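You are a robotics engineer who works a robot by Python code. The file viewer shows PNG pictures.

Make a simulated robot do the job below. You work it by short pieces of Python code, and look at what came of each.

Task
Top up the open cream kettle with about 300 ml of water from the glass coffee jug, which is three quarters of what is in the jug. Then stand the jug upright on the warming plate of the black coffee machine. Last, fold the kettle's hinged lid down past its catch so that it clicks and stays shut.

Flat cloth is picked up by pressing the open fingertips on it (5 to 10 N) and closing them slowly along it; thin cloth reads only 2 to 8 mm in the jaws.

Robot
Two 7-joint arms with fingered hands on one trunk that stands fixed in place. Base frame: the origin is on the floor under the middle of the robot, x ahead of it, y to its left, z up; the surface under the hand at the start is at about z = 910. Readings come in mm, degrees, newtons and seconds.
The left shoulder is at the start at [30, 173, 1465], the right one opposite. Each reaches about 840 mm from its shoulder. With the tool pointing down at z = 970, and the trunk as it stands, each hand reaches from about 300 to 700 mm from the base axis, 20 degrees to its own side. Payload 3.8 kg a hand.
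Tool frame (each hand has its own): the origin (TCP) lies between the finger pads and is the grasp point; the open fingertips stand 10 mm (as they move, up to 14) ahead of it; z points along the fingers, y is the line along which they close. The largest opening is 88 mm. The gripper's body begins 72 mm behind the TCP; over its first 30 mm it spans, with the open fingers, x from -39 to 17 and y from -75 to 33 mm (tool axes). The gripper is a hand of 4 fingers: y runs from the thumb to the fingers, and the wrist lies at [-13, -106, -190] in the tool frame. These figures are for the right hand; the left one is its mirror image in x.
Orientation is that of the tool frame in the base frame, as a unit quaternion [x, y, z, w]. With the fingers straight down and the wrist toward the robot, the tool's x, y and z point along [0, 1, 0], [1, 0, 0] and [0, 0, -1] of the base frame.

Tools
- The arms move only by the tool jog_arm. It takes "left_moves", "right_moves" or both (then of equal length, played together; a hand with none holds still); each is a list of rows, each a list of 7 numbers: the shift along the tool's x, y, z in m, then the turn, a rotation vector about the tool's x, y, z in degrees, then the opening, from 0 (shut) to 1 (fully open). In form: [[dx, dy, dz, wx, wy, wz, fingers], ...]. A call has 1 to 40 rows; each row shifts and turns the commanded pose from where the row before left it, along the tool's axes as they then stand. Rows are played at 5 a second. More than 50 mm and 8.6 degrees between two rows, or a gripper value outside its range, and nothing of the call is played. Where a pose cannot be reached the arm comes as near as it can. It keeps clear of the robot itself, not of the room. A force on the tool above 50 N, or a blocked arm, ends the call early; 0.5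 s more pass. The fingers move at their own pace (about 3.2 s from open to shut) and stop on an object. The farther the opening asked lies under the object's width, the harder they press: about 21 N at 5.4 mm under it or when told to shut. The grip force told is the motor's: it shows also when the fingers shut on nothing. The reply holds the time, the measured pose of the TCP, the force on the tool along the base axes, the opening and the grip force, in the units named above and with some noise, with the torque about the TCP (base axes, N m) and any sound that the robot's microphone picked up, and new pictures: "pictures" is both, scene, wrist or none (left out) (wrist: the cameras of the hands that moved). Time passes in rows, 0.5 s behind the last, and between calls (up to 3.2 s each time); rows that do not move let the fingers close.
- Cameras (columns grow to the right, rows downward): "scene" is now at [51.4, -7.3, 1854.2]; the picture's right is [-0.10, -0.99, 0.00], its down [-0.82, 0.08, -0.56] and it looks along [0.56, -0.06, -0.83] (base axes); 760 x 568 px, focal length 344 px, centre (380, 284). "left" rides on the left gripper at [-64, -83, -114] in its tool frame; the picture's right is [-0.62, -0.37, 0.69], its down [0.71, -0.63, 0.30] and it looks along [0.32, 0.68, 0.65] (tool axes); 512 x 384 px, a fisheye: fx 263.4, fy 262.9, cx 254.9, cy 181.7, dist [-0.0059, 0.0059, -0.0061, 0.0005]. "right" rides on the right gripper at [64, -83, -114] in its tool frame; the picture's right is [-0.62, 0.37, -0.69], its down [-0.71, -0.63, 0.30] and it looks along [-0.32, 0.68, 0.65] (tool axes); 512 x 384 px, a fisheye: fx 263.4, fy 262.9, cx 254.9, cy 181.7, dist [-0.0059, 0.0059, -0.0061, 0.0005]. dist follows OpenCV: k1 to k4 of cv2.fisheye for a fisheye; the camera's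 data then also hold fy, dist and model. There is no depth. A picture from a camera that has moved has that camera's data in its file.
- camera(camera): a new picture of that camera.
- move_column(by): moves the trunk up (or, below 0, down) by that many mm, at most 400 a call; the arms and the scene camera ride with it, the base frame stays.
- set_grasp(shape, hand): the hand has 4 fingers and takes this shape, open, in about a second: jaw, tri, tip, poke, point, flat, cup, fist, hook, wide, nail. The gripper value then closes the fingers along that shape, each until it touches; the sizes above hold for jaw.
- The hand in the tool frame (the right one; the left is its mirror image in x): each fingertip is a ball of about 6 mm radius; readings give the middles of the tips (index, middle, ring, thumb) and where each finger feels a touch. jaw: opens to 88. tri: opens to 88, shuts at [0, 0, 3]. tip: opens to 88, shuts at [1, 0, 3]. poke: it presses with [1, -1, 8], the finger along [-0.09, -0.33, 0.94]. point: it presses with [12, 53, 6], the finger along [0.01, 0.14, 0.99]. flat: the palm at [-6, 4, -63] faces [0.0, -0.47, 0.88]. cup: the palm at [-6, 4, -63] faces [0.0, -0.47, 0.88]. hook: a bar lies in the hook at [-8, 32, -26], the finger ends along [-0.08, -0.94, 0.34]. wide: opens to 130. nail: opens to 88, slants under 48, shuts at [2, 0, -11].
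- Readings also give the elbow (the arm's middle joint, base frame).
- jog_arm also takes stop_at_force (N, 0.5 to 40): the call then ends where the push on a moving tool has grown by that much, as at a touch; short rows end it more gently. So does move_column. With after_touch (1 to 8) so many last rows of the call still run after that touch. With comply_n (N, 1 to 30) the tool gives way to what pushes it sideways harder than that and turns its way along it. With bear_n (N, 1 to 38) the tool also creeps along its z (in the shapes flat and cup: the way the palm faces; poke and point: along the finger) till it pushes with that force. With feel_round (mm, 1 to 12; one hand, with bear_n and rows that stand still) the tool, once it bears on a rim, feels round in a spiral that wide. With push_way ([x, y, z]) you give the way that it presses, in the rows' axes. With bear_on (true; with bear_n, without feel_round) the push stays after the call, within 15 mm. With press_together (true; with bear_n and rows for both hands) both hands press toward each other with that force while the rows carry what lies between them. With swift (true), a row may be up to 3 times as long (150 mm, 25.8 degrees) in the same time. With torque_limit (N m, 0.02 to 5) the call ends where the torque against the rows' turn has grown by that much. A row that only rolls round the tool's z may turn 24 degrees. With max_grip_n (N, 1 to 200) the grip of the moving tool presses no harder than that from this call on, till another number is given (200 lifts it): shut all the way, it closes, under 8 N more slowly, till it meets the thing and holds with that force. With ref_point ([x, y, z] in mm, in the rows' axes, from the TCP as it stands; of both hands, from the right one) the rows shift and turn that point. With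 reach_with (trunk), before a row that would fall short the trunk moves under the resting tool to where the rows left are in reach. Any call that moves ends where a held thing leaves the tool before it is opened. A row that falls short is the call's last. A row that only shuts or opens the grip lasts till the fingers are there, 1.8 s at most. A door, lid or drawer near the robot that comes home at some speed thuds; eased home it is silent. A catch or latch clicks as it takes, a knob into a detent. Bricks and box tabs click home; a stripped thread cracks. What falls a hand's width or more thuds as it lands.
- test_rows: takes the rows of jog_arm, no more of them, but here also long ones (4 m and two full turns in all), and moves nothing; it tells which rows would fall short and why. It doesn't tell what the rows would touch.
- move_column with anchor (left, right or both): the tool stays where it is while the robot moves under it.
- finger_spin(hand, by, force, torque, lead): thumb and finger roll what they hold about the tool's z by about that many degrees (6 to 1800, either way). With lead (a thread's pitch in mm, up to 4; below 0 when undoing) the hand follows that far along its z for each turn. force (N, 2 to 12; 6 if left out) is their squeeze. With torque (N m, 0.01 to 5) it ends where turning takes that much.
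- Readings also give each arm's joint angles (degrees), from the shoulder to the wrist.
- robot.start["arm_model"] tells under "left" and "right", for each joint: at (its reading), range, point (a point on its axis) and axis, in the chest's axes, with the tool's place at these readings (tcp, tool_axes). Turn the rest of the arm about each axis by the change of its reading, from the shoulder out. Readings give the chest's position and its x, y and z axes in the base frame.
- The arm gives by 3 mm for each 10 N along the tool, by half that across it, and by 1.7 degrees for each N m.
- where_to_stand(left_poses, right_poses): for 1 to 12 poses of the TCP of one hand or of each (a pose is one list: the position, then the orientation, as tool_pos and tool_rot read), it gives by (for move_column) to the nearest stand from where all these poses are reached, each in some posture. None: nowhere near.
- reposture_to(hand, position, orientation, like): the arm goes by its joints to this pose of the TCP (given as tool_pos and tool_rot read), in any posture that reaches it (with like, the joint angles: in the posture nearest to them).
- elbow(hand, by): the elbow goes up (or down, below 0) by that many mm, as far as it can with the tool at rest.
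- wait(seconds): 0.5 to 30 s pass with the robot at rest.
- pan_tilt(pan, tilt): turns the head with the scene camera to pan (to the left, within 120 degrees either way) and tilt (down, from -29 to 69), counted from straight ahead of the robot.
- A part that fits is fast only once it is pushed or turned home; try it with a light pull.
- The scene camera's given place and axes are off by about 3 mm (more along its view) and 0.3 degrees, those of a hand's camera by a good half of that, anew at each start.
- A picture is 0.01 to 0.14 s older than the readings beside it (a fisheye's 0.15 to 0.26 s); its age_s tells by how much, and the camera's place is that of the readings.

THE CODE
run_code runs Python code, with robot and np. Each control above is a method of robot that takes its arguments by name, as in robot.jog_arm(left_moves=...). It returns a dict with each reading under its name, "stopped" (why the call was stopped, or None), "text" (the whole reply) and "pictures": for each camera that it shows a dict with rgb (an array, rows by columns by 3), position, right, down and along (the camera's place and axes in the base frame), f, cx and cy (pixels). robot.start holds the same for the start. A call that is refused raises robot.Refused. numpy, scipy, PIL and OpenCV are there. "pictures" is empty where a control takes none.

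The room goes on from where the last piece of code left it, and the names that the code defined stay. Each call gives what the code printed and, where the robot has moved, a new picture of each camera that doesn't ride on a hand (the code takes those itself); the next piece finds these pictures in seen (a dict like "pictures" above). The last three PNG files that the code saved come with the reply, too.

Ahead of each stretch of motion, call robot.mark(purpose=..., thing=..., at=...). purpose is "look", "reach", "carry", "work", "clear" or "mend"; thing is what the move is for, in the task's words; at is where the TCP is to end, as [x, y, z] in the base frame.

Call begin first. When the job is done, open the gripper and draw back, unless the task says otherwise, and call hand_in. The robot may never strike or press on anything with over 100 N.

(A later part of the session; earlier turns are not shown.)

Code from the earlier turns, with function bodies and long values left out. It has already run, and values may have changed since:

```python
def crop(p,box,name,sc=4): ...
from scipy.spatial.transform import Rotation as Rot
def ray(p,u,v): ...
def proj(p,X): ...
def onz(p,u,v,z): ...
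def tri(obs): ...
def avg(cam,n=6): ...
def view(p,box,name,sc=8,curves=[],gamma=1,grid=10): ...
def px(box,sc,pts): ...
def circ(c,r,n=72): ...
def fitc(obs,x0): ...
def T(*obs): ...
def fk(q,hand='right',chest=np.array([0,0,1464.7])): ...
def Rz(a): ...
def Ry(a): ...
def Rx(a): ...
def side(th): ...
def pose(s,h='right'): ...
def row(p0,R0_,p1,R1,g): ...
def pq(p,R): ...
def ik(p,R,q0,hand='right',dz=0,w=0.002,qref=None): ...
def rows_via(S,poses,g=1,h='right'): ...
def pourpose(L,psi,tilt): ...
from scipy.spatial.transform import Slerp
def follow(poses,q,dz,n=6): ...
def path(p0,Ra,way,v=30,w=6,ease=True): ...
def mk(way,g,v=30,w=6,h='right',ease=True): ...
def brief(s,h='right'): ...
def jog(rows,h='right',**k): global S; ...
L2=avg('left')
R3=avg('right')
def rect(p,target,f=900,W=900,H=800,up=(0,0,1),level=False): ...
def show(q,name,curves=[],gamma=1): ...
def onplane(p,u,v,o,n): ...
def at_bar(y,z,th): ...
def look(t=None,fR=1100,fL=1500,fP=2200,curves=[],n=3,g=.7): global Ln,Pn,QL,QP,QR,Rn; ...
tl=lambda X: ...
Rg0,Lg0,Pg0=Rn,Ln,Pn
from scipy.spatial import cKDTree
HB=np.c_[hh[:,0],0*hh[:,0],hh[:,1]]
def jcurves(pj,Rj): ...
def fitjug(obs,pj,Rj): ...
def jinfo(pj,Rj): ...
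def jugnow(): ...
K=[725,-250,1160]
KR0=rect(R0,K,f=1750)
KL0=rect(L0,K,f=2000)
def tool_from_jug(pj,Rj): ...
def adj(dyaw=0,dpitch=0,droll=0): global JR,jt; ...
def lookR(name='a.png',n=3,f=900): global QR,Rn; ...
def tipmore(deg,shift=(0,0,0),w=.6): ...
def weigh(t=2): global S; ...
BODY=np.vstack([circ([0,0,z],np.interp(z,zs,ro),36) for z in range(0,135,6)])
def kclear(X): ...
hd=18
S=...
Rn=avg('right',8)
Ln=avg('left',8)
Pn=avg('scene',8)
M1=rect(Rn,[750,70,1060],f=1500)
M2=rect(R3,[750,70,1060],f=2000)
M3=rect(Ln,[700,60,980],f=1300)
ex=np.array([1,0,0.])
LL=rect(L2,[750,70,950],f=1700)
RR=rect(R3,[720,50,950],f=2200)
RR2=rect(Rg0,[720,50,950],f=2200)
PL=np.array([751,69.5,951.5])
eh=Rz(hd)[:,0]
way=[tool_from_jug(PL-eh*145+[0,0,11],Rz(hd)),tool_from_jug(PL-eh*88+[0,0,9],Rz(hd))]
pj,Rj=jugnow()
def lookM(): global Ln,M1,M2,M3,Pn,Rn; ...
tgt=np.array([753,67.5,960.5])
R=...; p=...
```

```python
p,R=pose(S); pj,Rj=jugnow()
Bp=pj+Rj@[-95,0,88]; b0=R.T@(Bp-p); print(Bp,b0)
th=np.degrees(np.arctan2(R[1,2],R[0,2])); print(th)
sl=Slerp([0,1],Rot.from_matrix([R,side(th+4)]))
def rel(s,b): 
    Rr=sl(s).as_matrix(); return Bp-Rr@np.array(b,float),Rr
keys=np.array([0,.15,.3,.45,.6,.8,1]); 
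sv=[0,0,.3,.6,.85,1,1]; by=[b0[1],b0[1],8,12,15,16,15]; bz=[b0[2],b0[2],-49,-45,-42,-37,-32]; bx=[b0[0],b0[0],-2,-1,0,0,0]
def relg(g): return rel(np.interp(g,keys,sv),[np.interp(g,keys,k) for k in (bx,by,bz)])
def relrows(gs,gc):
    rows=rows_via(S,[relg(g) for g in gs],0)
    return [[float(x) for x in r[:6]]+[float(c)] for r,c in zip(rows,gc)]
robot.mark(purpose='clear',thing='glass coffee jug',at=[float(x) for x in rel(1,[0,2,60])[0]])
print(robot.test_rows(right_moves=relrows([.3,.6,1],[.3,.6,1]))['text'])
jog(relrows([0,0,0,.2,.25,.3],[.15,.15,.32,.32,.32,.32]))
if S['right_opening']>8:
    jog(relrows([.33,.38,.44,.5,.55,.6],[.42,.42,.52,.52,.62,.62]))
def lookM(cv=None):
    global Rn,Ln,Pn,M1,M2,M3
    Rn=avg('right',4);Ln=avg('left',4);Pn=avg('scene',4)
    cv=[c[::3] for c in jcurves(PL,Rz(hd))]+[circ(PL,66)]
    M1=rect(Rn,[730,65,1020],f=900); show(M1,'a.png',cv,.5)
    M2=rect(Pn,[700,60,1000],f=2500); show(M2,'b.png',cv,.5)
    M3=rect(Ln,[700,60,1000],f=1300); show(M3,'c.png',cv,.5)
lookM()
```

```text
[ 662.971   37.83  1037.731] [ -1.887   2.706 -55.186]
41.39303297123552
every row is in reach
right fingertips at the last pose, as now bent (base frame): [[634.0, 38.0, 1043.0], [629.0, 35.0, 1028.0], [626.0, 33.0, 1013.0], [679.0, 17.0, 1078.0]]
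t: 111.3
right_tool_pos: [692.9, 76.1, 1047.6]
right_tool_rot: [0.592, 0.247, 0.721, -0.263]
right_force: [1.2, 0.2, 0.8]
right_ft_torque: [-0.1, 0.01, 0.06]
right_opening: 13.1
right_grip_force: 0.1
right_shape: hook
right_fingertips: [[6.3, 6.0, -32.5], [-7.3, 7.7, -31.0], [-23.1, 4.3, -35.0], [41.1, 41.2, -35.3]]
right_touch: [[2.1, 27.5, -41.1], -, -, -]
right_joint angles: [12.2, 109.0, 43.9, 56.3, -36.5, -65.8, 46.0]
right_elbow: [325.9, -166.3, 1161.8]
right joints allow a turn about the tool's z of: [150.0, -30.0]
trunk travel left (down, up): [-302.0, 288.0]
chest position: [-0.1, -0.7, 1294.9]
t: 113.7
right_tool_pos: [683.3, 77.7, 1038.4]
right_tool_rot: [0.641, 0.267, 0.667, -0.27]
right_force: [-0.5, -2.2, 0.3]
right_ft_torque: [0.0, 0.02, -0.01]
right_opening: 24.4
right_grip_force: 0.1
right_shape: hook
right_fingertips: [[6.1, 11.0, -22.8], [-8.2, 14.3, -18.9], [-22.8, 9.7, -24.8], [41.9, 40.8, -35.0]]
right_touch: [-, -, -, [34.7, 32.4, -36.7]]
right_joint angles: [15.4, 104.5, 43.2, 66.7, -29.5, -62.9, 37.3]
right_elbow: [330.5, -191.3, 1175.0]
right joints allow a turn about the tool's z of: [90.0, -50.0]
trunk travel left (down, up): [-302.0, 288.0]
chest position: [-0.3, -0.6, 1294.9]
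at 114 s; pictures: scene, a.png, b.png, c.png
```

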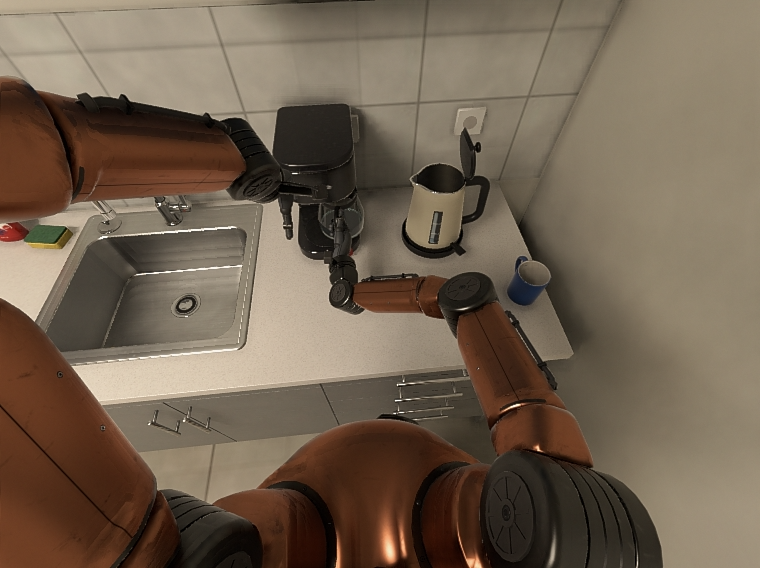

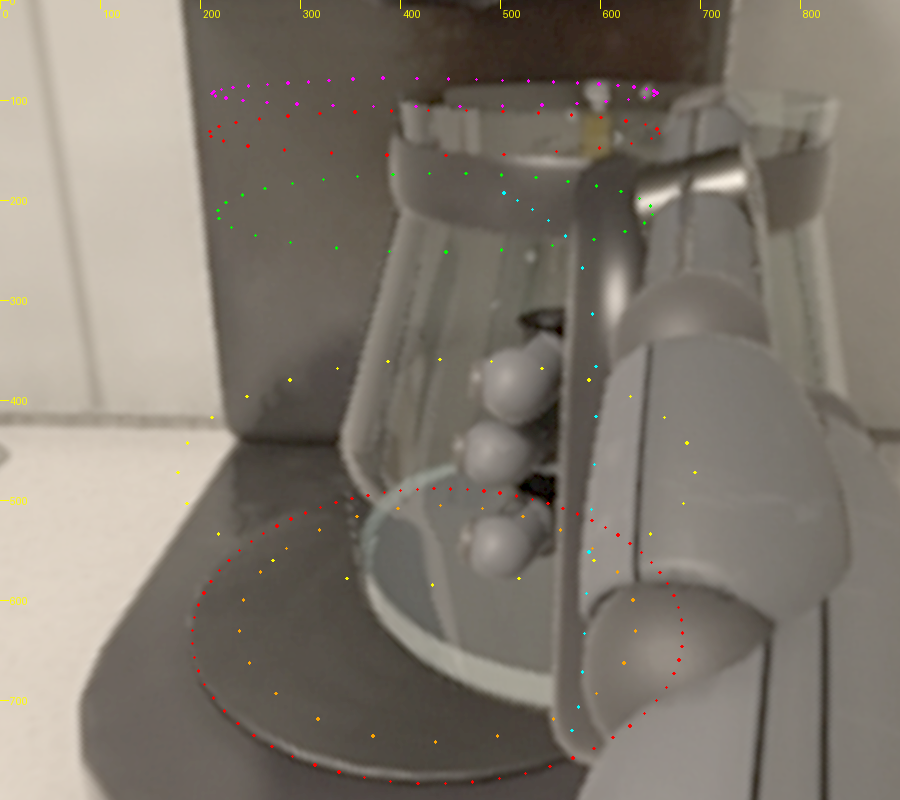

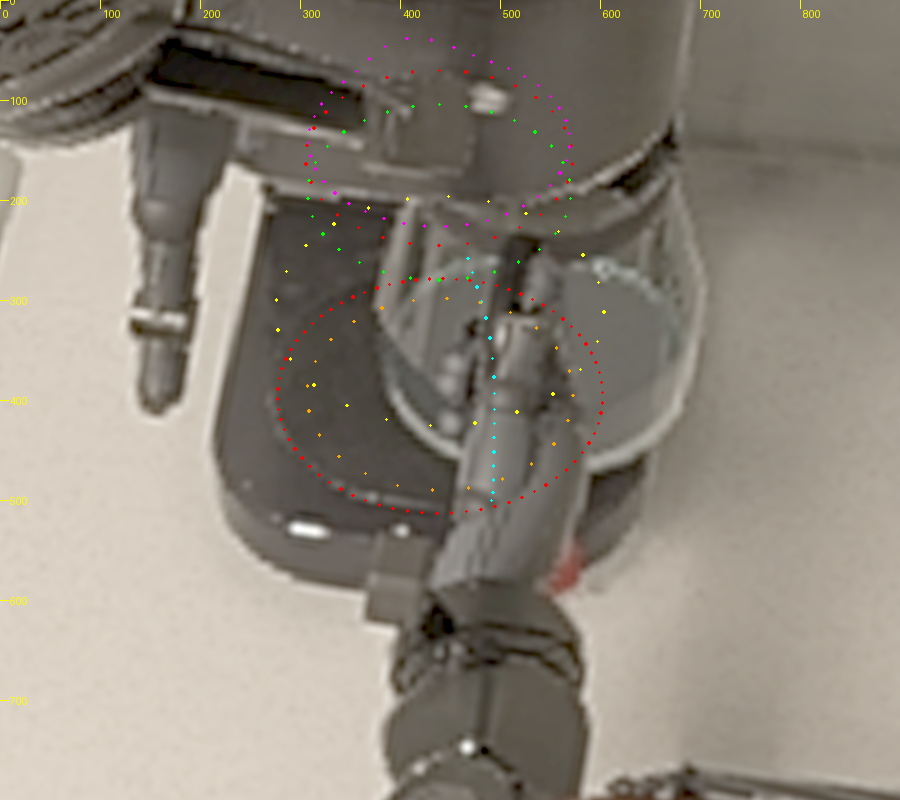

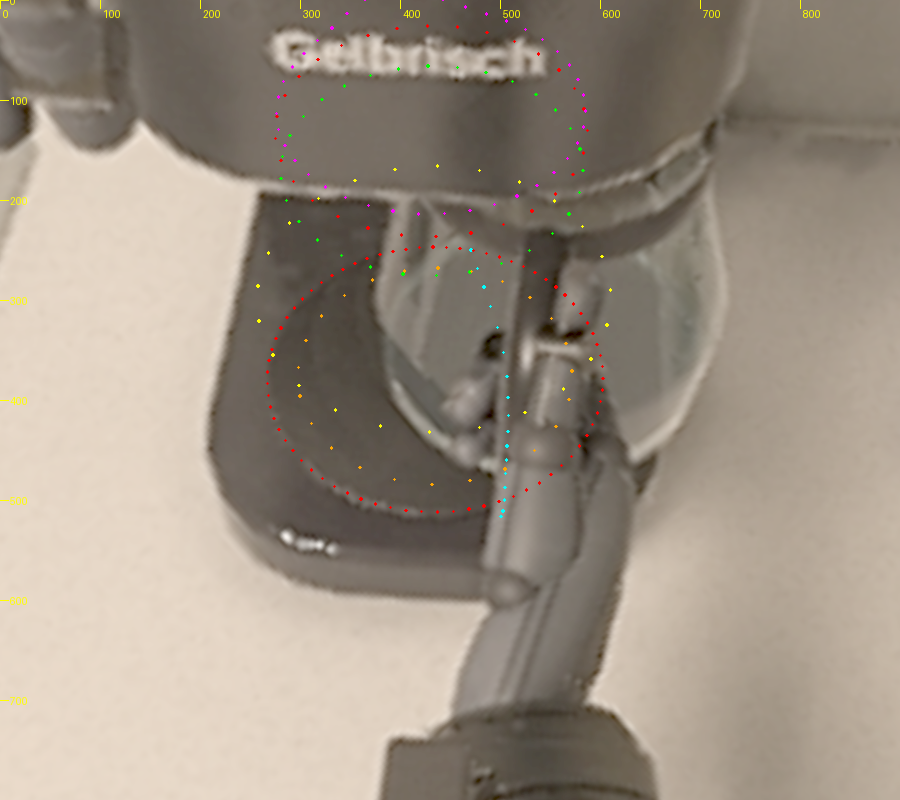

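```python
obs=[(M1,dict(t=[(410,152),(480,158),(560,160),(790,150)],b=[(420,219),(480,229),(560,234),(790,226)],h=[(620,185),(613,260),(600,400),(592,600)])),
 (M3,dict(t=[(480,222),(600,226),(660,207)],b=[(480,250),(610,257),(670,232)],h=[(544,245),(537,300)])),
 (M2,dict(t=[(480,225),(580,236),(630,212)],b=[(585,262),(635,240)],h=[(525,250),(514,300)]))]
pj,Rj,e=fitjug(obs,np.array([757,27,951.5]),Rz(-8)); print(e); jinfo(pj,Rj)
p,R=pose(S)
print('bar in tool',R.T@(pj+Rj@[-95,0,88]-p),'centre',R.T@(pj+Rj@[0,0,88]-p))
cv=[c[::3] for c in jcurves(pj,Rj)]
show(M1,'a.png',cv,.5);show(M3,'c.png',cv,.5)
```

```text
1.503562286360524
jug base [771.   25.6 955.7] yaw,pitch,roll [-5.4 -6.  -1.3] tilt 6.1 lowest 949.9 lip [ 816.7   24.3 1095.2]
bar in tool [ -3.918  17.895 -39.434] centre [ 3.134 90.416 21.525]
at 114 s; pictures: a.png, c.png
```

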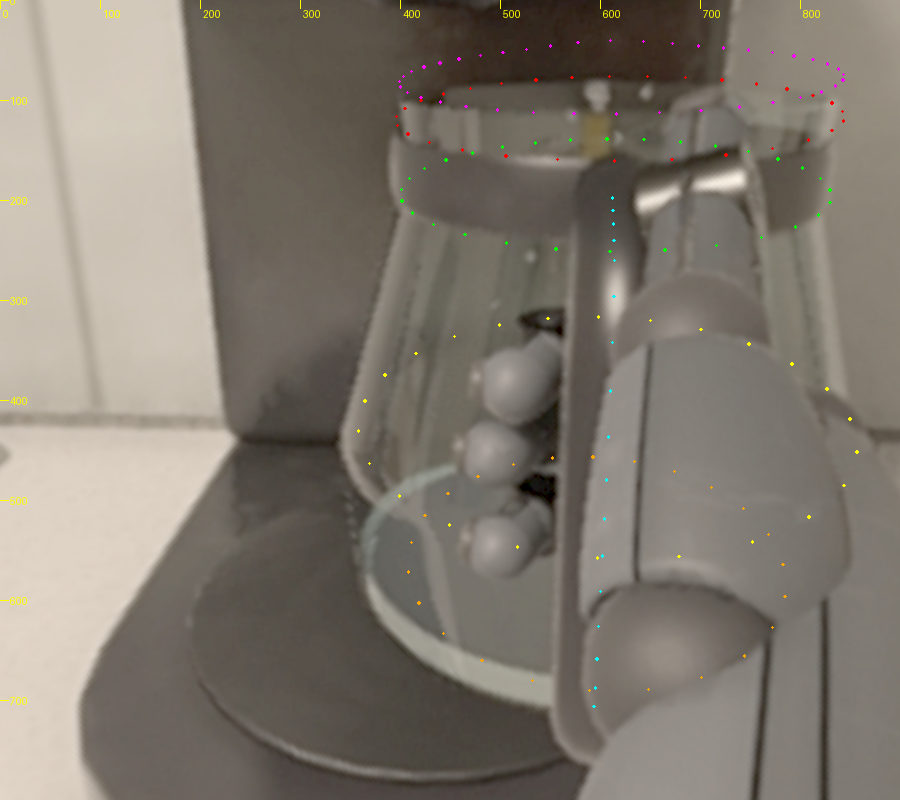

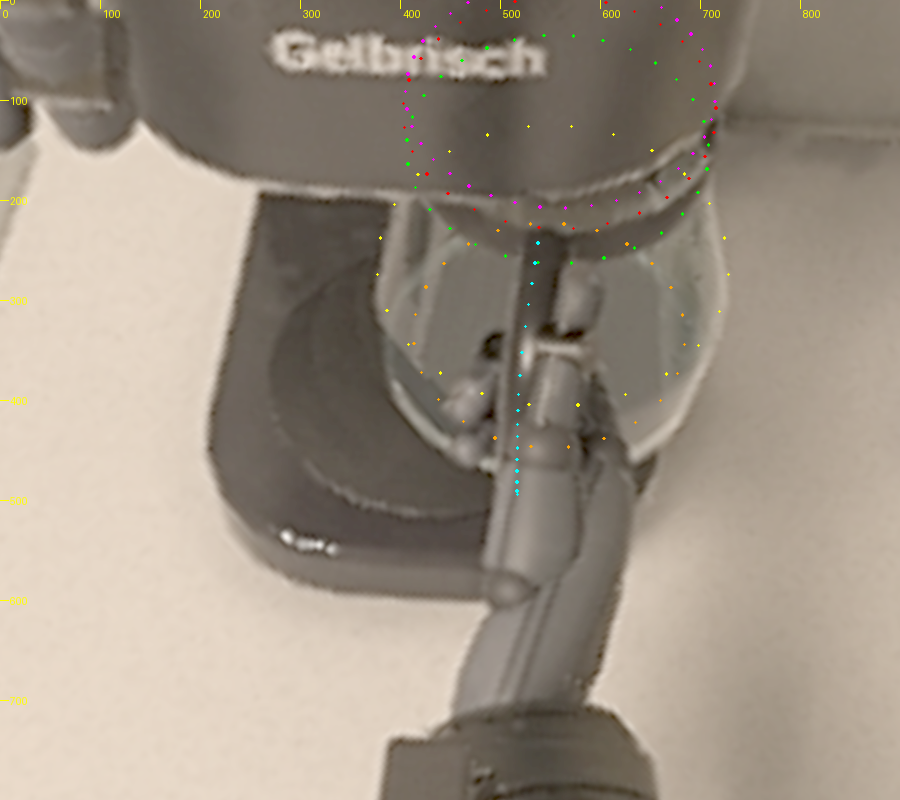

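```python
JC=np.array([760,27,951.5]); Rj=Rz(-6)
B=np.array([665.5,37,1039.]); p,R=pose(S); print(R.T@(B-p))
HAND=np.array([[6,28,-15,6],[-9,31,-9,6],[-24,27,-12,6],[6,44,-21,7],[-9,48,-15,7],[-24,42,-19,7],[7,48,-41,8],[-9,54,-39,8],[-24,48,-41,8],[42,41,-35,6],[41,23,-45,8],[28,3,-60,9],[7,-22,-78,12],[7,25,-71,11],[-28,25,-71,11],[-28,0,-76,12]],float)
def hclear(p,R,X):
    H=p+HAND[:,:3]@R.T; return (cKDTree(X).query(H)[0]-HAND[:,3]).min()
TIP=np.array([-9,29,-11.])
def at_tip(X,th): return np.array(X,float)-side(th)@TIP,side(th)
ps=path(p,R,[at_bar(19,-37,38),at_bar(19,-33,32)],v=2,w=1.6,ease=False)
gs=list(np.minimum(1,np.linspace(.7,1.1,len(ps))))
ps2=path(*ps[-1],[at_bar(12,-28,32),at_bar(5,-16,32),at_bar(3,12,34)],v=6,w=2,ease=False)
ps3=path(*ps2[-1],[at_tip([668,-42,1022],40),at_tip([715,-62,1008],45),at_tip([772,-58,1001],48)],v=11,w=2,ease=False)
allp=ps+ps2+ps3
print(np.array([[hclear(p,R,JC+BODY),hclear(p,R,JC+HB@Rj.T)-7.75,kclear(p+HAND[:,:3]@R.T)] for p,R in allp]).round(0).T)
rows=[[float(x) for x in r] for r in rows_via(S,allp,1)]
for r,g in zip(rows,gs): r[6]=float(g)
print(len(rows),robot.test_rows(right_moves=rows+[row(*allp[-1],*at_tip([762,4,1001],48),1)])['text'])
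```

```text
[  1.904  16.464 -41.219]
[[ -2.  -3.  -4.  -5.  -4.  -3.  -2.   0.   2.   1.   4.   7.  11.  15.  19.  24.  29.  35.  37.  40.  43.  45.  45.  42.  38.  33.  29.  24.  21.
   19.  17.  16.]
 [  1.   2.   3.   4.   4.   5.   6.   6.   6.   6.   7.   7.   9.  10.  12.  14.  17.  20.  33.  45.  55.  63.  69.  76.  83.  89.  93.  94.  92.
   92.  92.  93.]
 [170. 169. 169. 168. 167. 167. 166. 166. 165. 159. 154. 150. 146. 143. 140. 138. 137. 136. 123. 110. 100.  91.  83.  73.  64.  57.  55.  54.  53.
   51.  50.  51.]]
32 every row is in reach
right fingertips at the last pose, as now bent (base frame): [[740.0, 6.0, 1016.0], [744.0, 9.0, 1002.0], [738.0, 8.0, 987.0], [754.0, -21.0, 1051.0]]
at 114 s; pictures: scene
```

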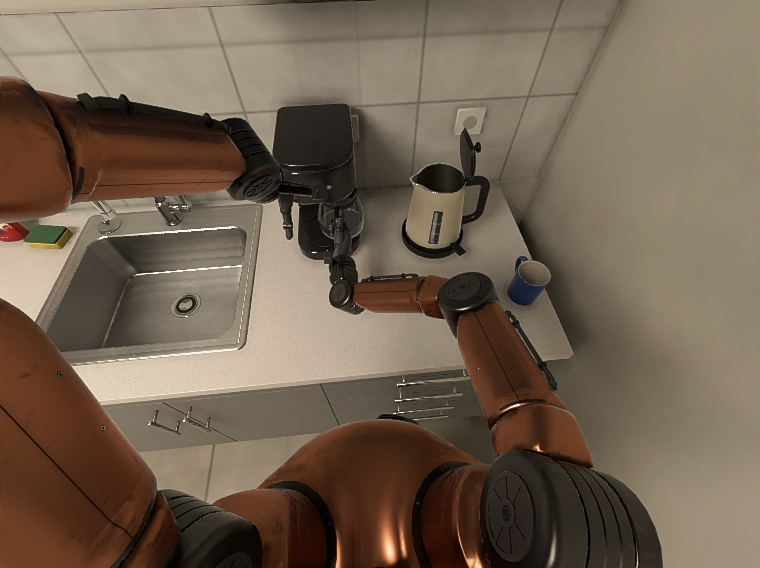

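```python
n=len(ps)+len(ps2); rows=rows[:n]; print(len(ps),n)
for r,g in zip(rows,[.62,.62,.7,.7,.8,.8,.9,.9,1]): r[6]=g
robot.mark(purpose='clear',thing='glass coffee jug',at=[float(x) for x in ps2[-1][0]])
jog(rows)
def lookM(c=PL,h=0):
    global Rn,Ln,Pn,M1,M2,M3
    Rn=avg('right',4);Ln=avg('left',4);Pn=avg('scene',4)
    cv=[k[::3] for k in jcurves(np.array(c),Rz(h))]+[circ(PL,66)]
    M1=rect(Rn,[730,45,1020],f=700); show(M1,'a.png',cv,.5)
    M2=rect(Pn,[700,50,1000],f=2500); show(M2,'b.png',cv,.5)
    M3=rect(Ln,[700,50,1000],f=1300); show(M3,'c.png',cv,.5)
lookM(JC,-6)
```

```text
9 18
t: 117.7
right_tool_pos: [652.8, 33.9, 1038.9]
right_tool_rot: [0.678, 0.205, 0.675, -0.207]
right_force: [0.2, -0.2, 0.6]
right_ft_torque: [0.0, 0.02, 0.04]
right_opening: 40.1
right_grip_force: 0.1
right_shape: hook
right_fingertips: [[6.4, 27.9, -13.2], [-8.0, 29.6, -9.3], [-24.2, 26.1, -13.2], [40.8, 40.4, -34.8]]
right_joint angles: [20.6, 102.5, 43.7, 79.9, -22.3, -77.8, 28.9]
right_elbow: [327.0, -222.3, 1176.9]
right joints allow a turn about the tool's z of: [190.0, -320.0]
trunk travel left (down, up): [-302.0, 288.0]
chest position: [-0.2, -0.6, 1294.9]
at 118 s; pictures: scene, a.png, b.png, c.png
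```

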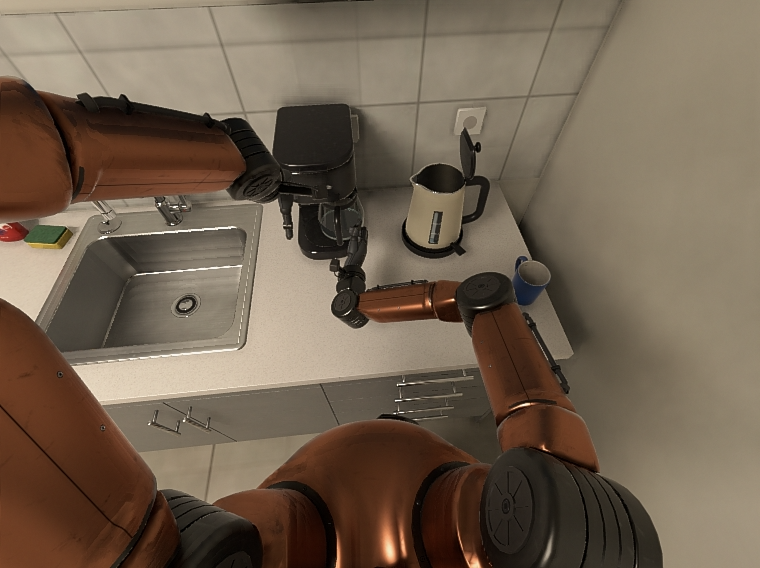

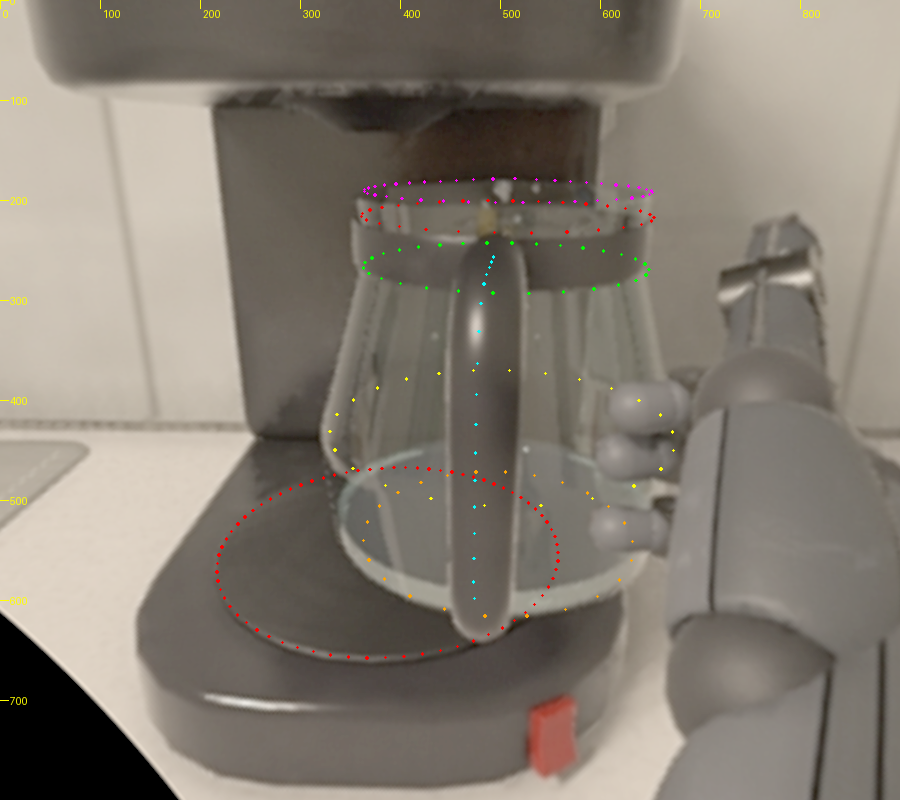

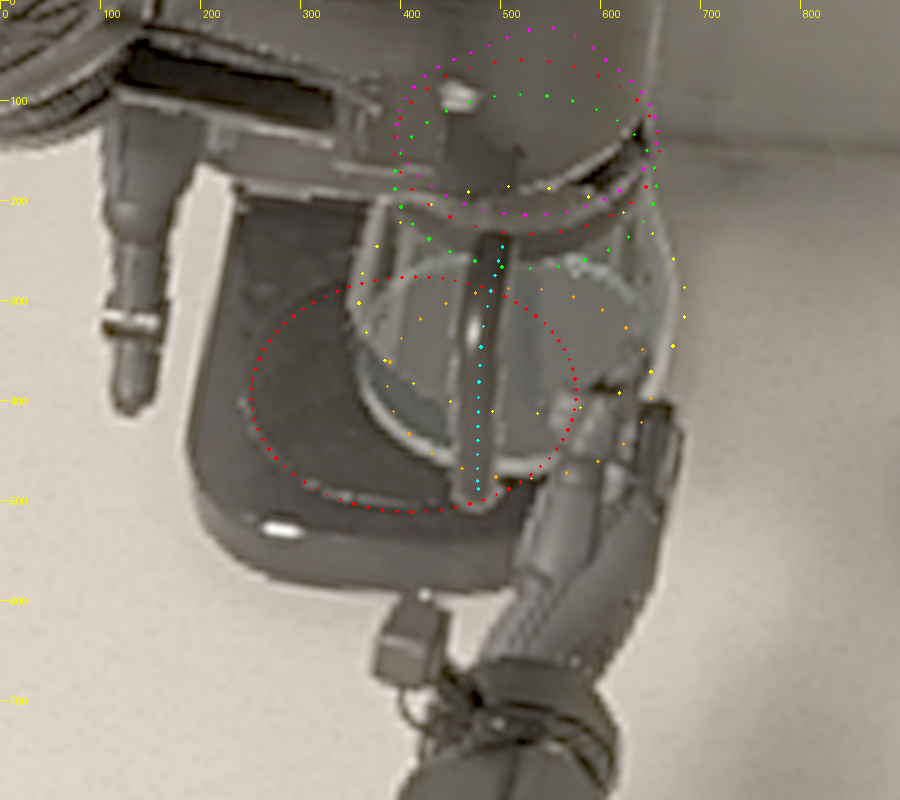

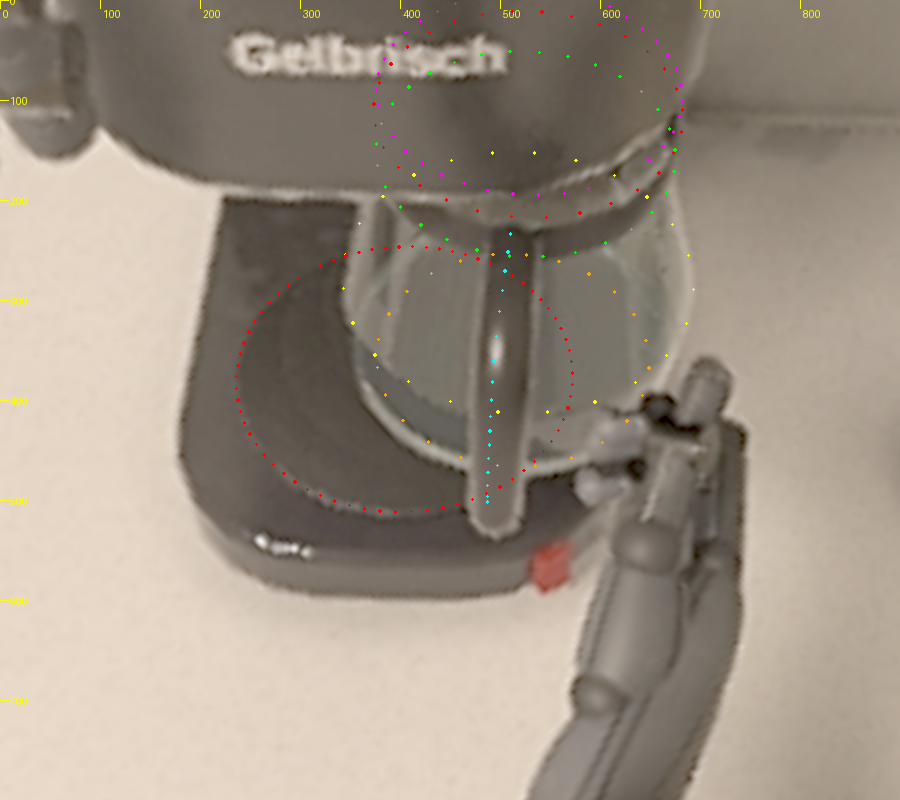

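```python
end=at_tip([762,0,1000],48)
robot.mark(purpose='mend',thing='glass coffee jug',at=[float(x) for x in end[0]])
ps3=path(*pose(S),[at_tip([668,-42,1022],40),at_tip([715,-60,1008],45),at_tip([771,-54,1000],48)],v=13,w=2)
jog([[float(x) for x in r] for r in rows_via(S,ps3,1)])
jog(mk([end],1,v=3.5,ease=False),stop_at_force=9)
lookM(PL,0)
```

```text
t: 120.8
right_tool_pos: [757.1, -27.0, 1009.9]
right_tool_rot: [0.643, 0.287, 0.649, -0.288]
right_force: [1.1, -0.6, -0.7]
right_ft_torque: [0.0, -0.01, 0.01]
right_opening: 40.1
right_grip_force: 0.1
right_shape: hook
right_fingertips: [[6.4, 27.9, -13.2], [-8.0, 29.6, -9.3], [-24.2, 26.1, -13.2], [40.8, 40.4, -34.8]]
right_joint angles: [16.9, 105.3, 37.0, 40.9, -45.4, -41.7, 63.7]
right_elbow: [329.2, -198.8, 1166.4]
right joints allow a turn about the tool's z of: [90.0, -10.0]
trunk travel left (down, up): [-302.0, 288.0]
chest position: [-0.1, -0.3, 1294.9]
t: 124.7
right_tool_pos: [746.8, 27.0, 1007.1]
right_tool_rot: [0.647, 0.291, 0.643, -0.289]
right_force: [0.8, -0.6, 0.7]
right_ft_torque: [0.0, 0.0, 0.05]
right_opening: 40.1
right_grip_force: 0.1
right_shape: hook
right_fingertips: [[6.4, 27.9, -13.2], [-8.8, 31.3, -9.1], [-24.2, 26.1, -13.2], [40.8, 40.4, -34.8]]
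right_touch: [-, [-9.2, 26.5, -3.0], -, -]
right_joint angles: [12.3, 107.7, 38.8, 41.0, -39.3, -43.2, 56.5]
right_elbow: [325.9, -173.2, 1162.5]
right joints allow a turn about the tool's z of: [100.0, -10.0]
trunk travel left (down, up): [-302.0, 288.0]
chest position: [-0.1, -0.7, 1294.9]
at 125 s; pictures: scene, a.png, b.png, c.png
```

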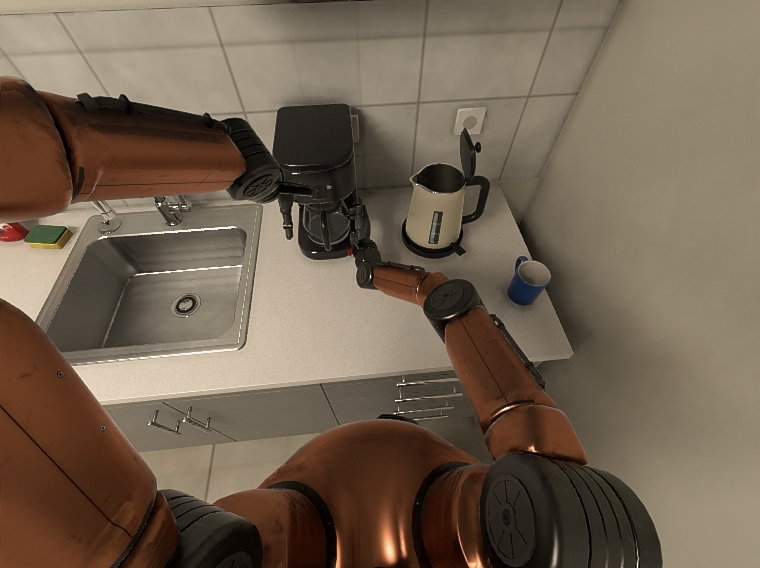

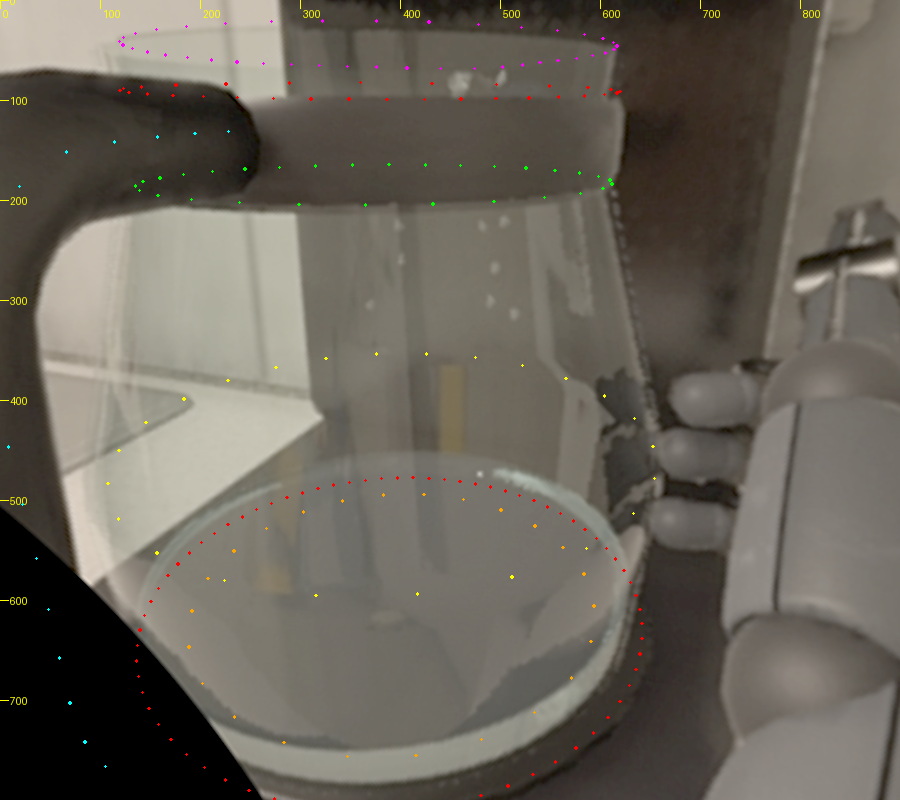

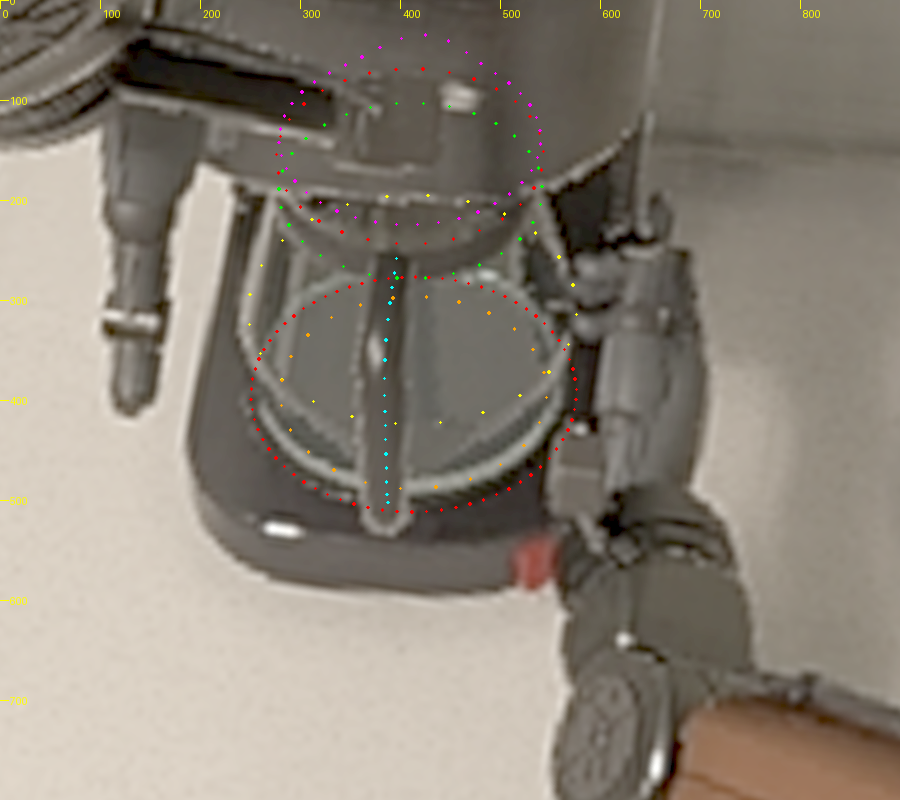

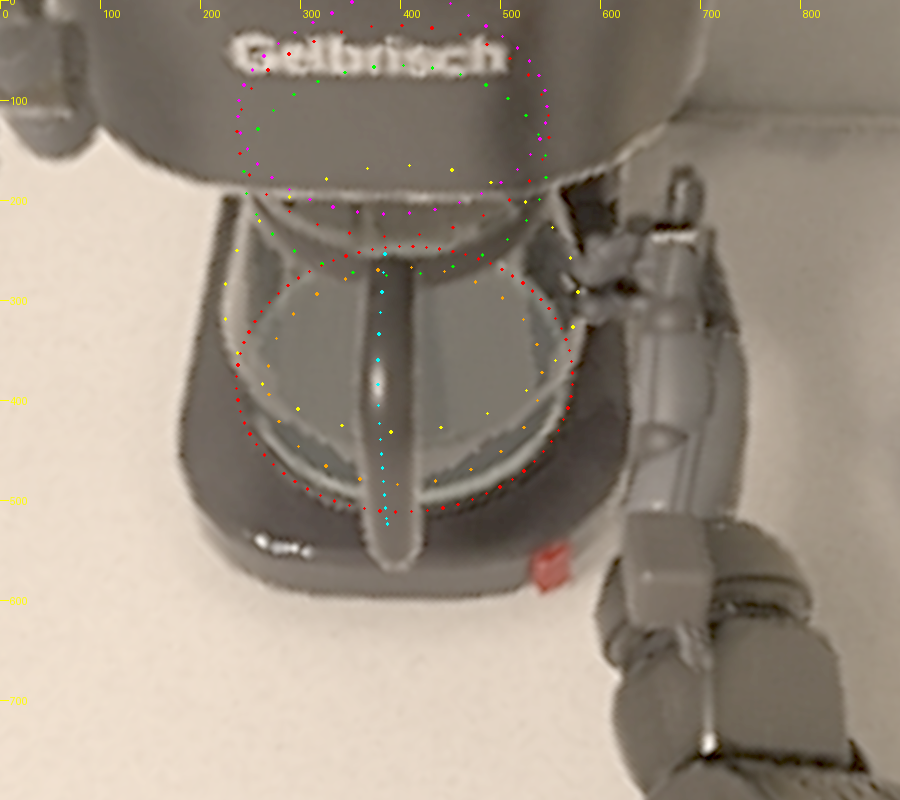

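```python
KP4=rect(Pn,K,f=3200)
def lidframe(h,khd,ang):
    Rk=Rz(khd)@Ry(-ang); return np.array(h,float),Rk   # x radial from hinge, z lid's top normal
def lidcurves(h,khd,ang):
    o,Rk=lidframe(h,khd,ang)
    return [o+circ([58,0,4],56)@Rk.T,o+circ([58,0,-6],51)@Rk.T,o+circ([84,0,22],10,20)@Rk.T,circ(o+Rz(khd)@[58,0,-4],56)]
H0=[721,-284,1133]
for q,n in ((KP4,'a'),(KR0,'b'),(KL0,'c')): show(q,n+'.png',lidcurves(H0,84,85),.6)
```

```text
at 125 s; pictures: a.png, b.png, c.png
```

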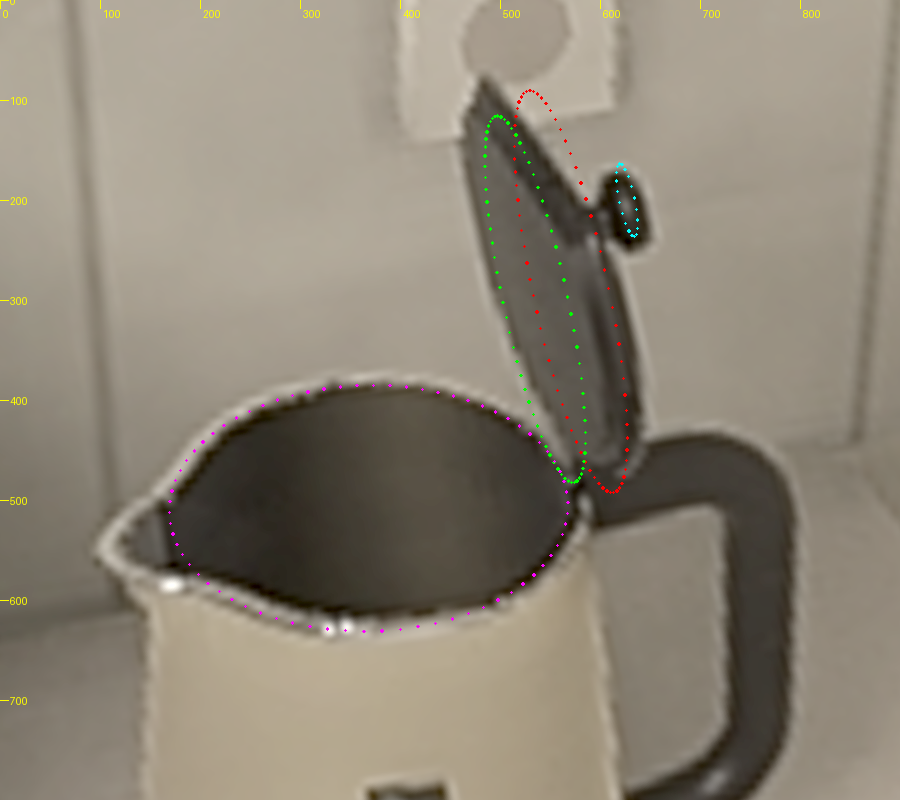

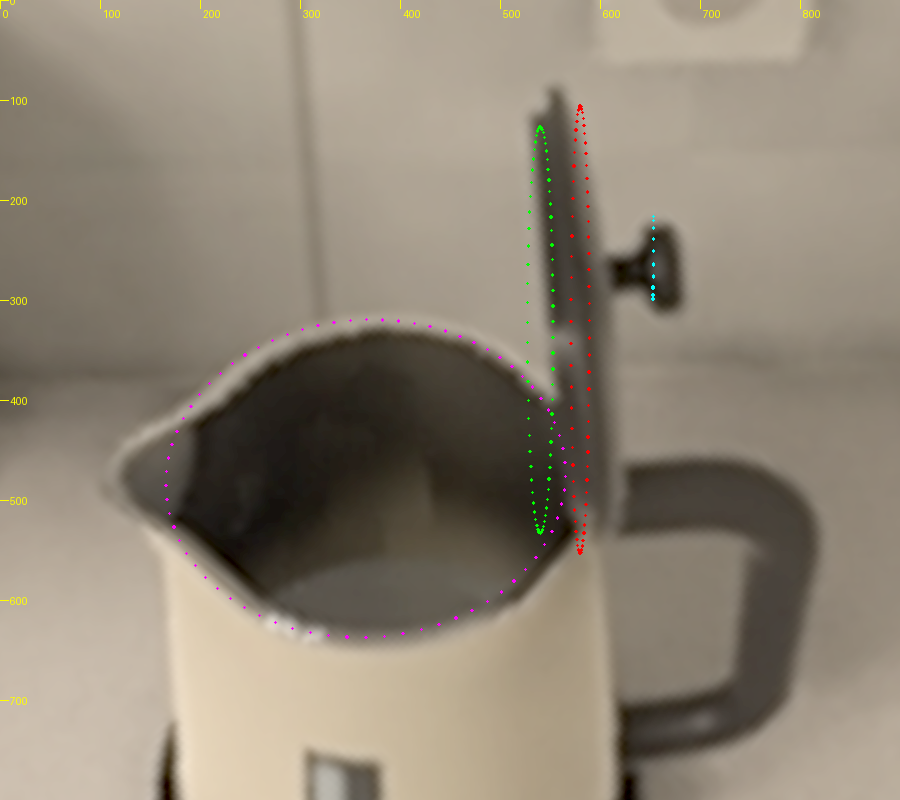

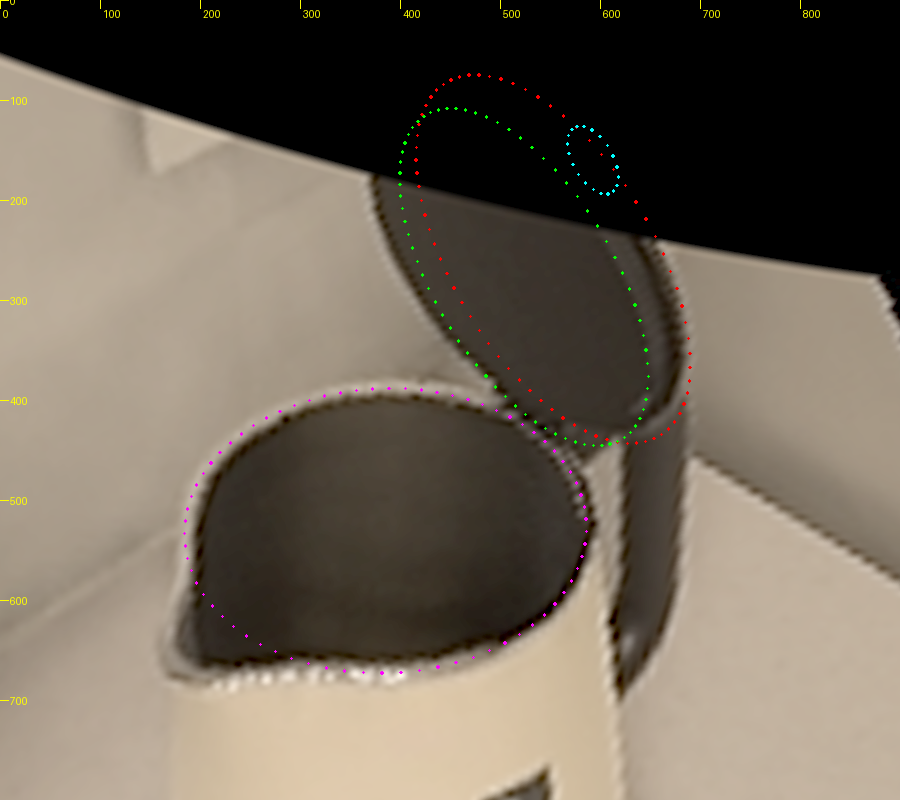

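```python
def lidcurves(h,khd,ang):
    o,Rk=lidframe(h,khd,ang)
    return [o+circ([61,0,0],56)@Rk.T,o+circ([61,0,-7],51)@Rk.T,o+circ([83,0,24],10,20)@Rk.T,circ(o+Rz(khd)@[61,0,-3],56)]
H0=np.array([718,-288,1132.]); khd=81; a0=85
for q,n in ((KP4,'a'),(KR0,'b'),(KL0,'c')): show(q,n+'.png',lidcurves(H0,khd,a0),.6)
Rdown=np.array([[0,1,0],[1,0,0],[0,0,-1.]]).T
PK=np.array([1,-1,2.])
def at_poke(X,phi): 
    R=Rz(khd-90)@Rx(phi)@Ry(-20)@Rdown; return np.array(X,float)-R@PK,R
def lidpt(ang,r=82,lat=29,h=11):
    o,Rk=lidframe(H0,khd,ang); return o+Rk@[r,lat,h]
phi=lambda a: 5+a*.58
print([lidpt(a).round(0) for a in (85,60,30,0)])
pre=at_poke(lidpt(85,h=45)+[-8,0,0],phi(85))
way=[at_tip([735,-42,1006],48),at_tip([620,-85,1060],45),at_poke([580,-210,1170],75),at_poke([615,-315,1215],60),pre]
rows=mk(way,1,v=24,w=5); print(len(rows))
print(robot.test_rows(right_moves=rows)['text'])
print(robot.test_rows(right_moves=rows_via(S,way+[at_poke(lidpt(a),phi(a)) for a in (85,65,45,25,0,-8)],1))['text'])
ps=path(*pose(S),way,24,5); LID=np.vstack(lidcurves(H0,khd,a0))
print(np.array([[hclear(p,R,PL+BODY),hclear(p,R,LID),kclear(p+HAND[:,:3]@R.T),*(p+R@[64,-83,-114])] for p,R in ps]).round(0).T)
for q,e,pts in follow([pose(S)]+way+[at_poke(lidpt(a),phi(a)) for a in (85,45,0)],np.array(S['right_joint angles']),-170): print('   ',q.round(0),round(e,1),'elbow',pts[3].round(0),'wrist',pts[5].round(0))
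```

```text
[array([ 689., -287., 1215.]), array([ 694., -252., 1209.]), array([ 700., -219., 1183.]), array([ 702., -202., 1143.])]
25
every row is in reach
right fingertips at the last pose, as now bent (base frame): [[694.0, -340.0, 1236.0], [697.0, -347.0, 1222.0], [689.0, -357.0, 1211.0], [698.0, -340.0, 1279.0]]
every row is in reach
right fingertips at the last pose, as now bent (base frame): [[724.0, -200.0, 1156.0], [726.0, -216.0, 1153.0], [718.0, -230.0, 1155.0], [734.0, -167.0, 1181.0]]
[[   9.   23.   41.   55.   71.   90.  110.  129.  145.  162.  182.  201.  222.  244.  266.  288.  310.  334.  359.  380.  394.  396.  394.  392.
   391.]
 [ 154.  139.  121.  110.  103.  102.  104.  106.  102.   93.   81.   69.   61.   54.   55.   51.   44.   39.   48.   60.   68.   65.   51.   42.
    38.]
 [ 100.   86.   72.   65.   63.   67.   76.   83.   82.   78.   73.   67.   62.   57.   58.   64.   74.   88.  102.  115.  123.  123.  117.  114.
   112.]
 [ 606.  598.  584.  565.  541.  515.  491.  474.  466.  461.  457.  455.  453.  453.  453.  454.  456.  461.  468.  477.  488.  502.  526.  546.
   556.]
 [ -11.  -26.  -43.  -52.  -57.  -61.  -66.  -72.  -84. -100. -122. -146. -171. -197. -222. -244. -264. -286. -307. -324. -334. -335. -334. -332.
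  -331.]
 [1073. 1075. 1079. 1085. 1093. 1103. 1114. 1126. 1138. 1151. 1166. 1181. 1198. 1214. 1230. 1245. 1260. 1274. 1288. 1300. 1308. 1312. 1314. 1316.
  1316.]]
    [ 22. 100.  37.  59. -39. -50.  52.] 0.0 elbow [ 327. -235. 1181.] wrist [ 515.  -85. 1002.]
    [ 37.  85.  36. 103. -32. -71.  37.] 0.0 elbow [ 302. -338. 1233.] wrist [ 398. -116. 1056.]
    [ 56.  51.  39. 111. -56. -37.  60.] 0.0 elbow [ 198. -433. 1393.] wrist [ 395. -326. 1194.]
    [ 57.  43.  38.  95. -88. -23.  90.] 0.0 elbow [ 178. -425. 1435.] wrist [ 432. -420. 1275.]
    [  44.   47.   29.   79. -103.  -21.  108.] 0.0 elbow [ 226. -397. 1424.] wrist [ 494. -419. 1291.]
    [ 43.  49.  34.  79. -98. -15. 100.] 0.0 elbow [ 236. -393. 1415.] wrist [ 507. -385. 1288.]
    [ 13.  43.   1.  85. -50. -12.  56.] 0.0 elbow [ 269. -296. 1476.] wrist [ 522. -293. 1314.]
    [-22.  57. -41.  84. -22. -14.  40.] 0.0 elbow [ 304. -147. 1467.] wrist [ 536. -203. 1286.]
at 125 s; pictures: scene, a.png, b.png, c.png
```

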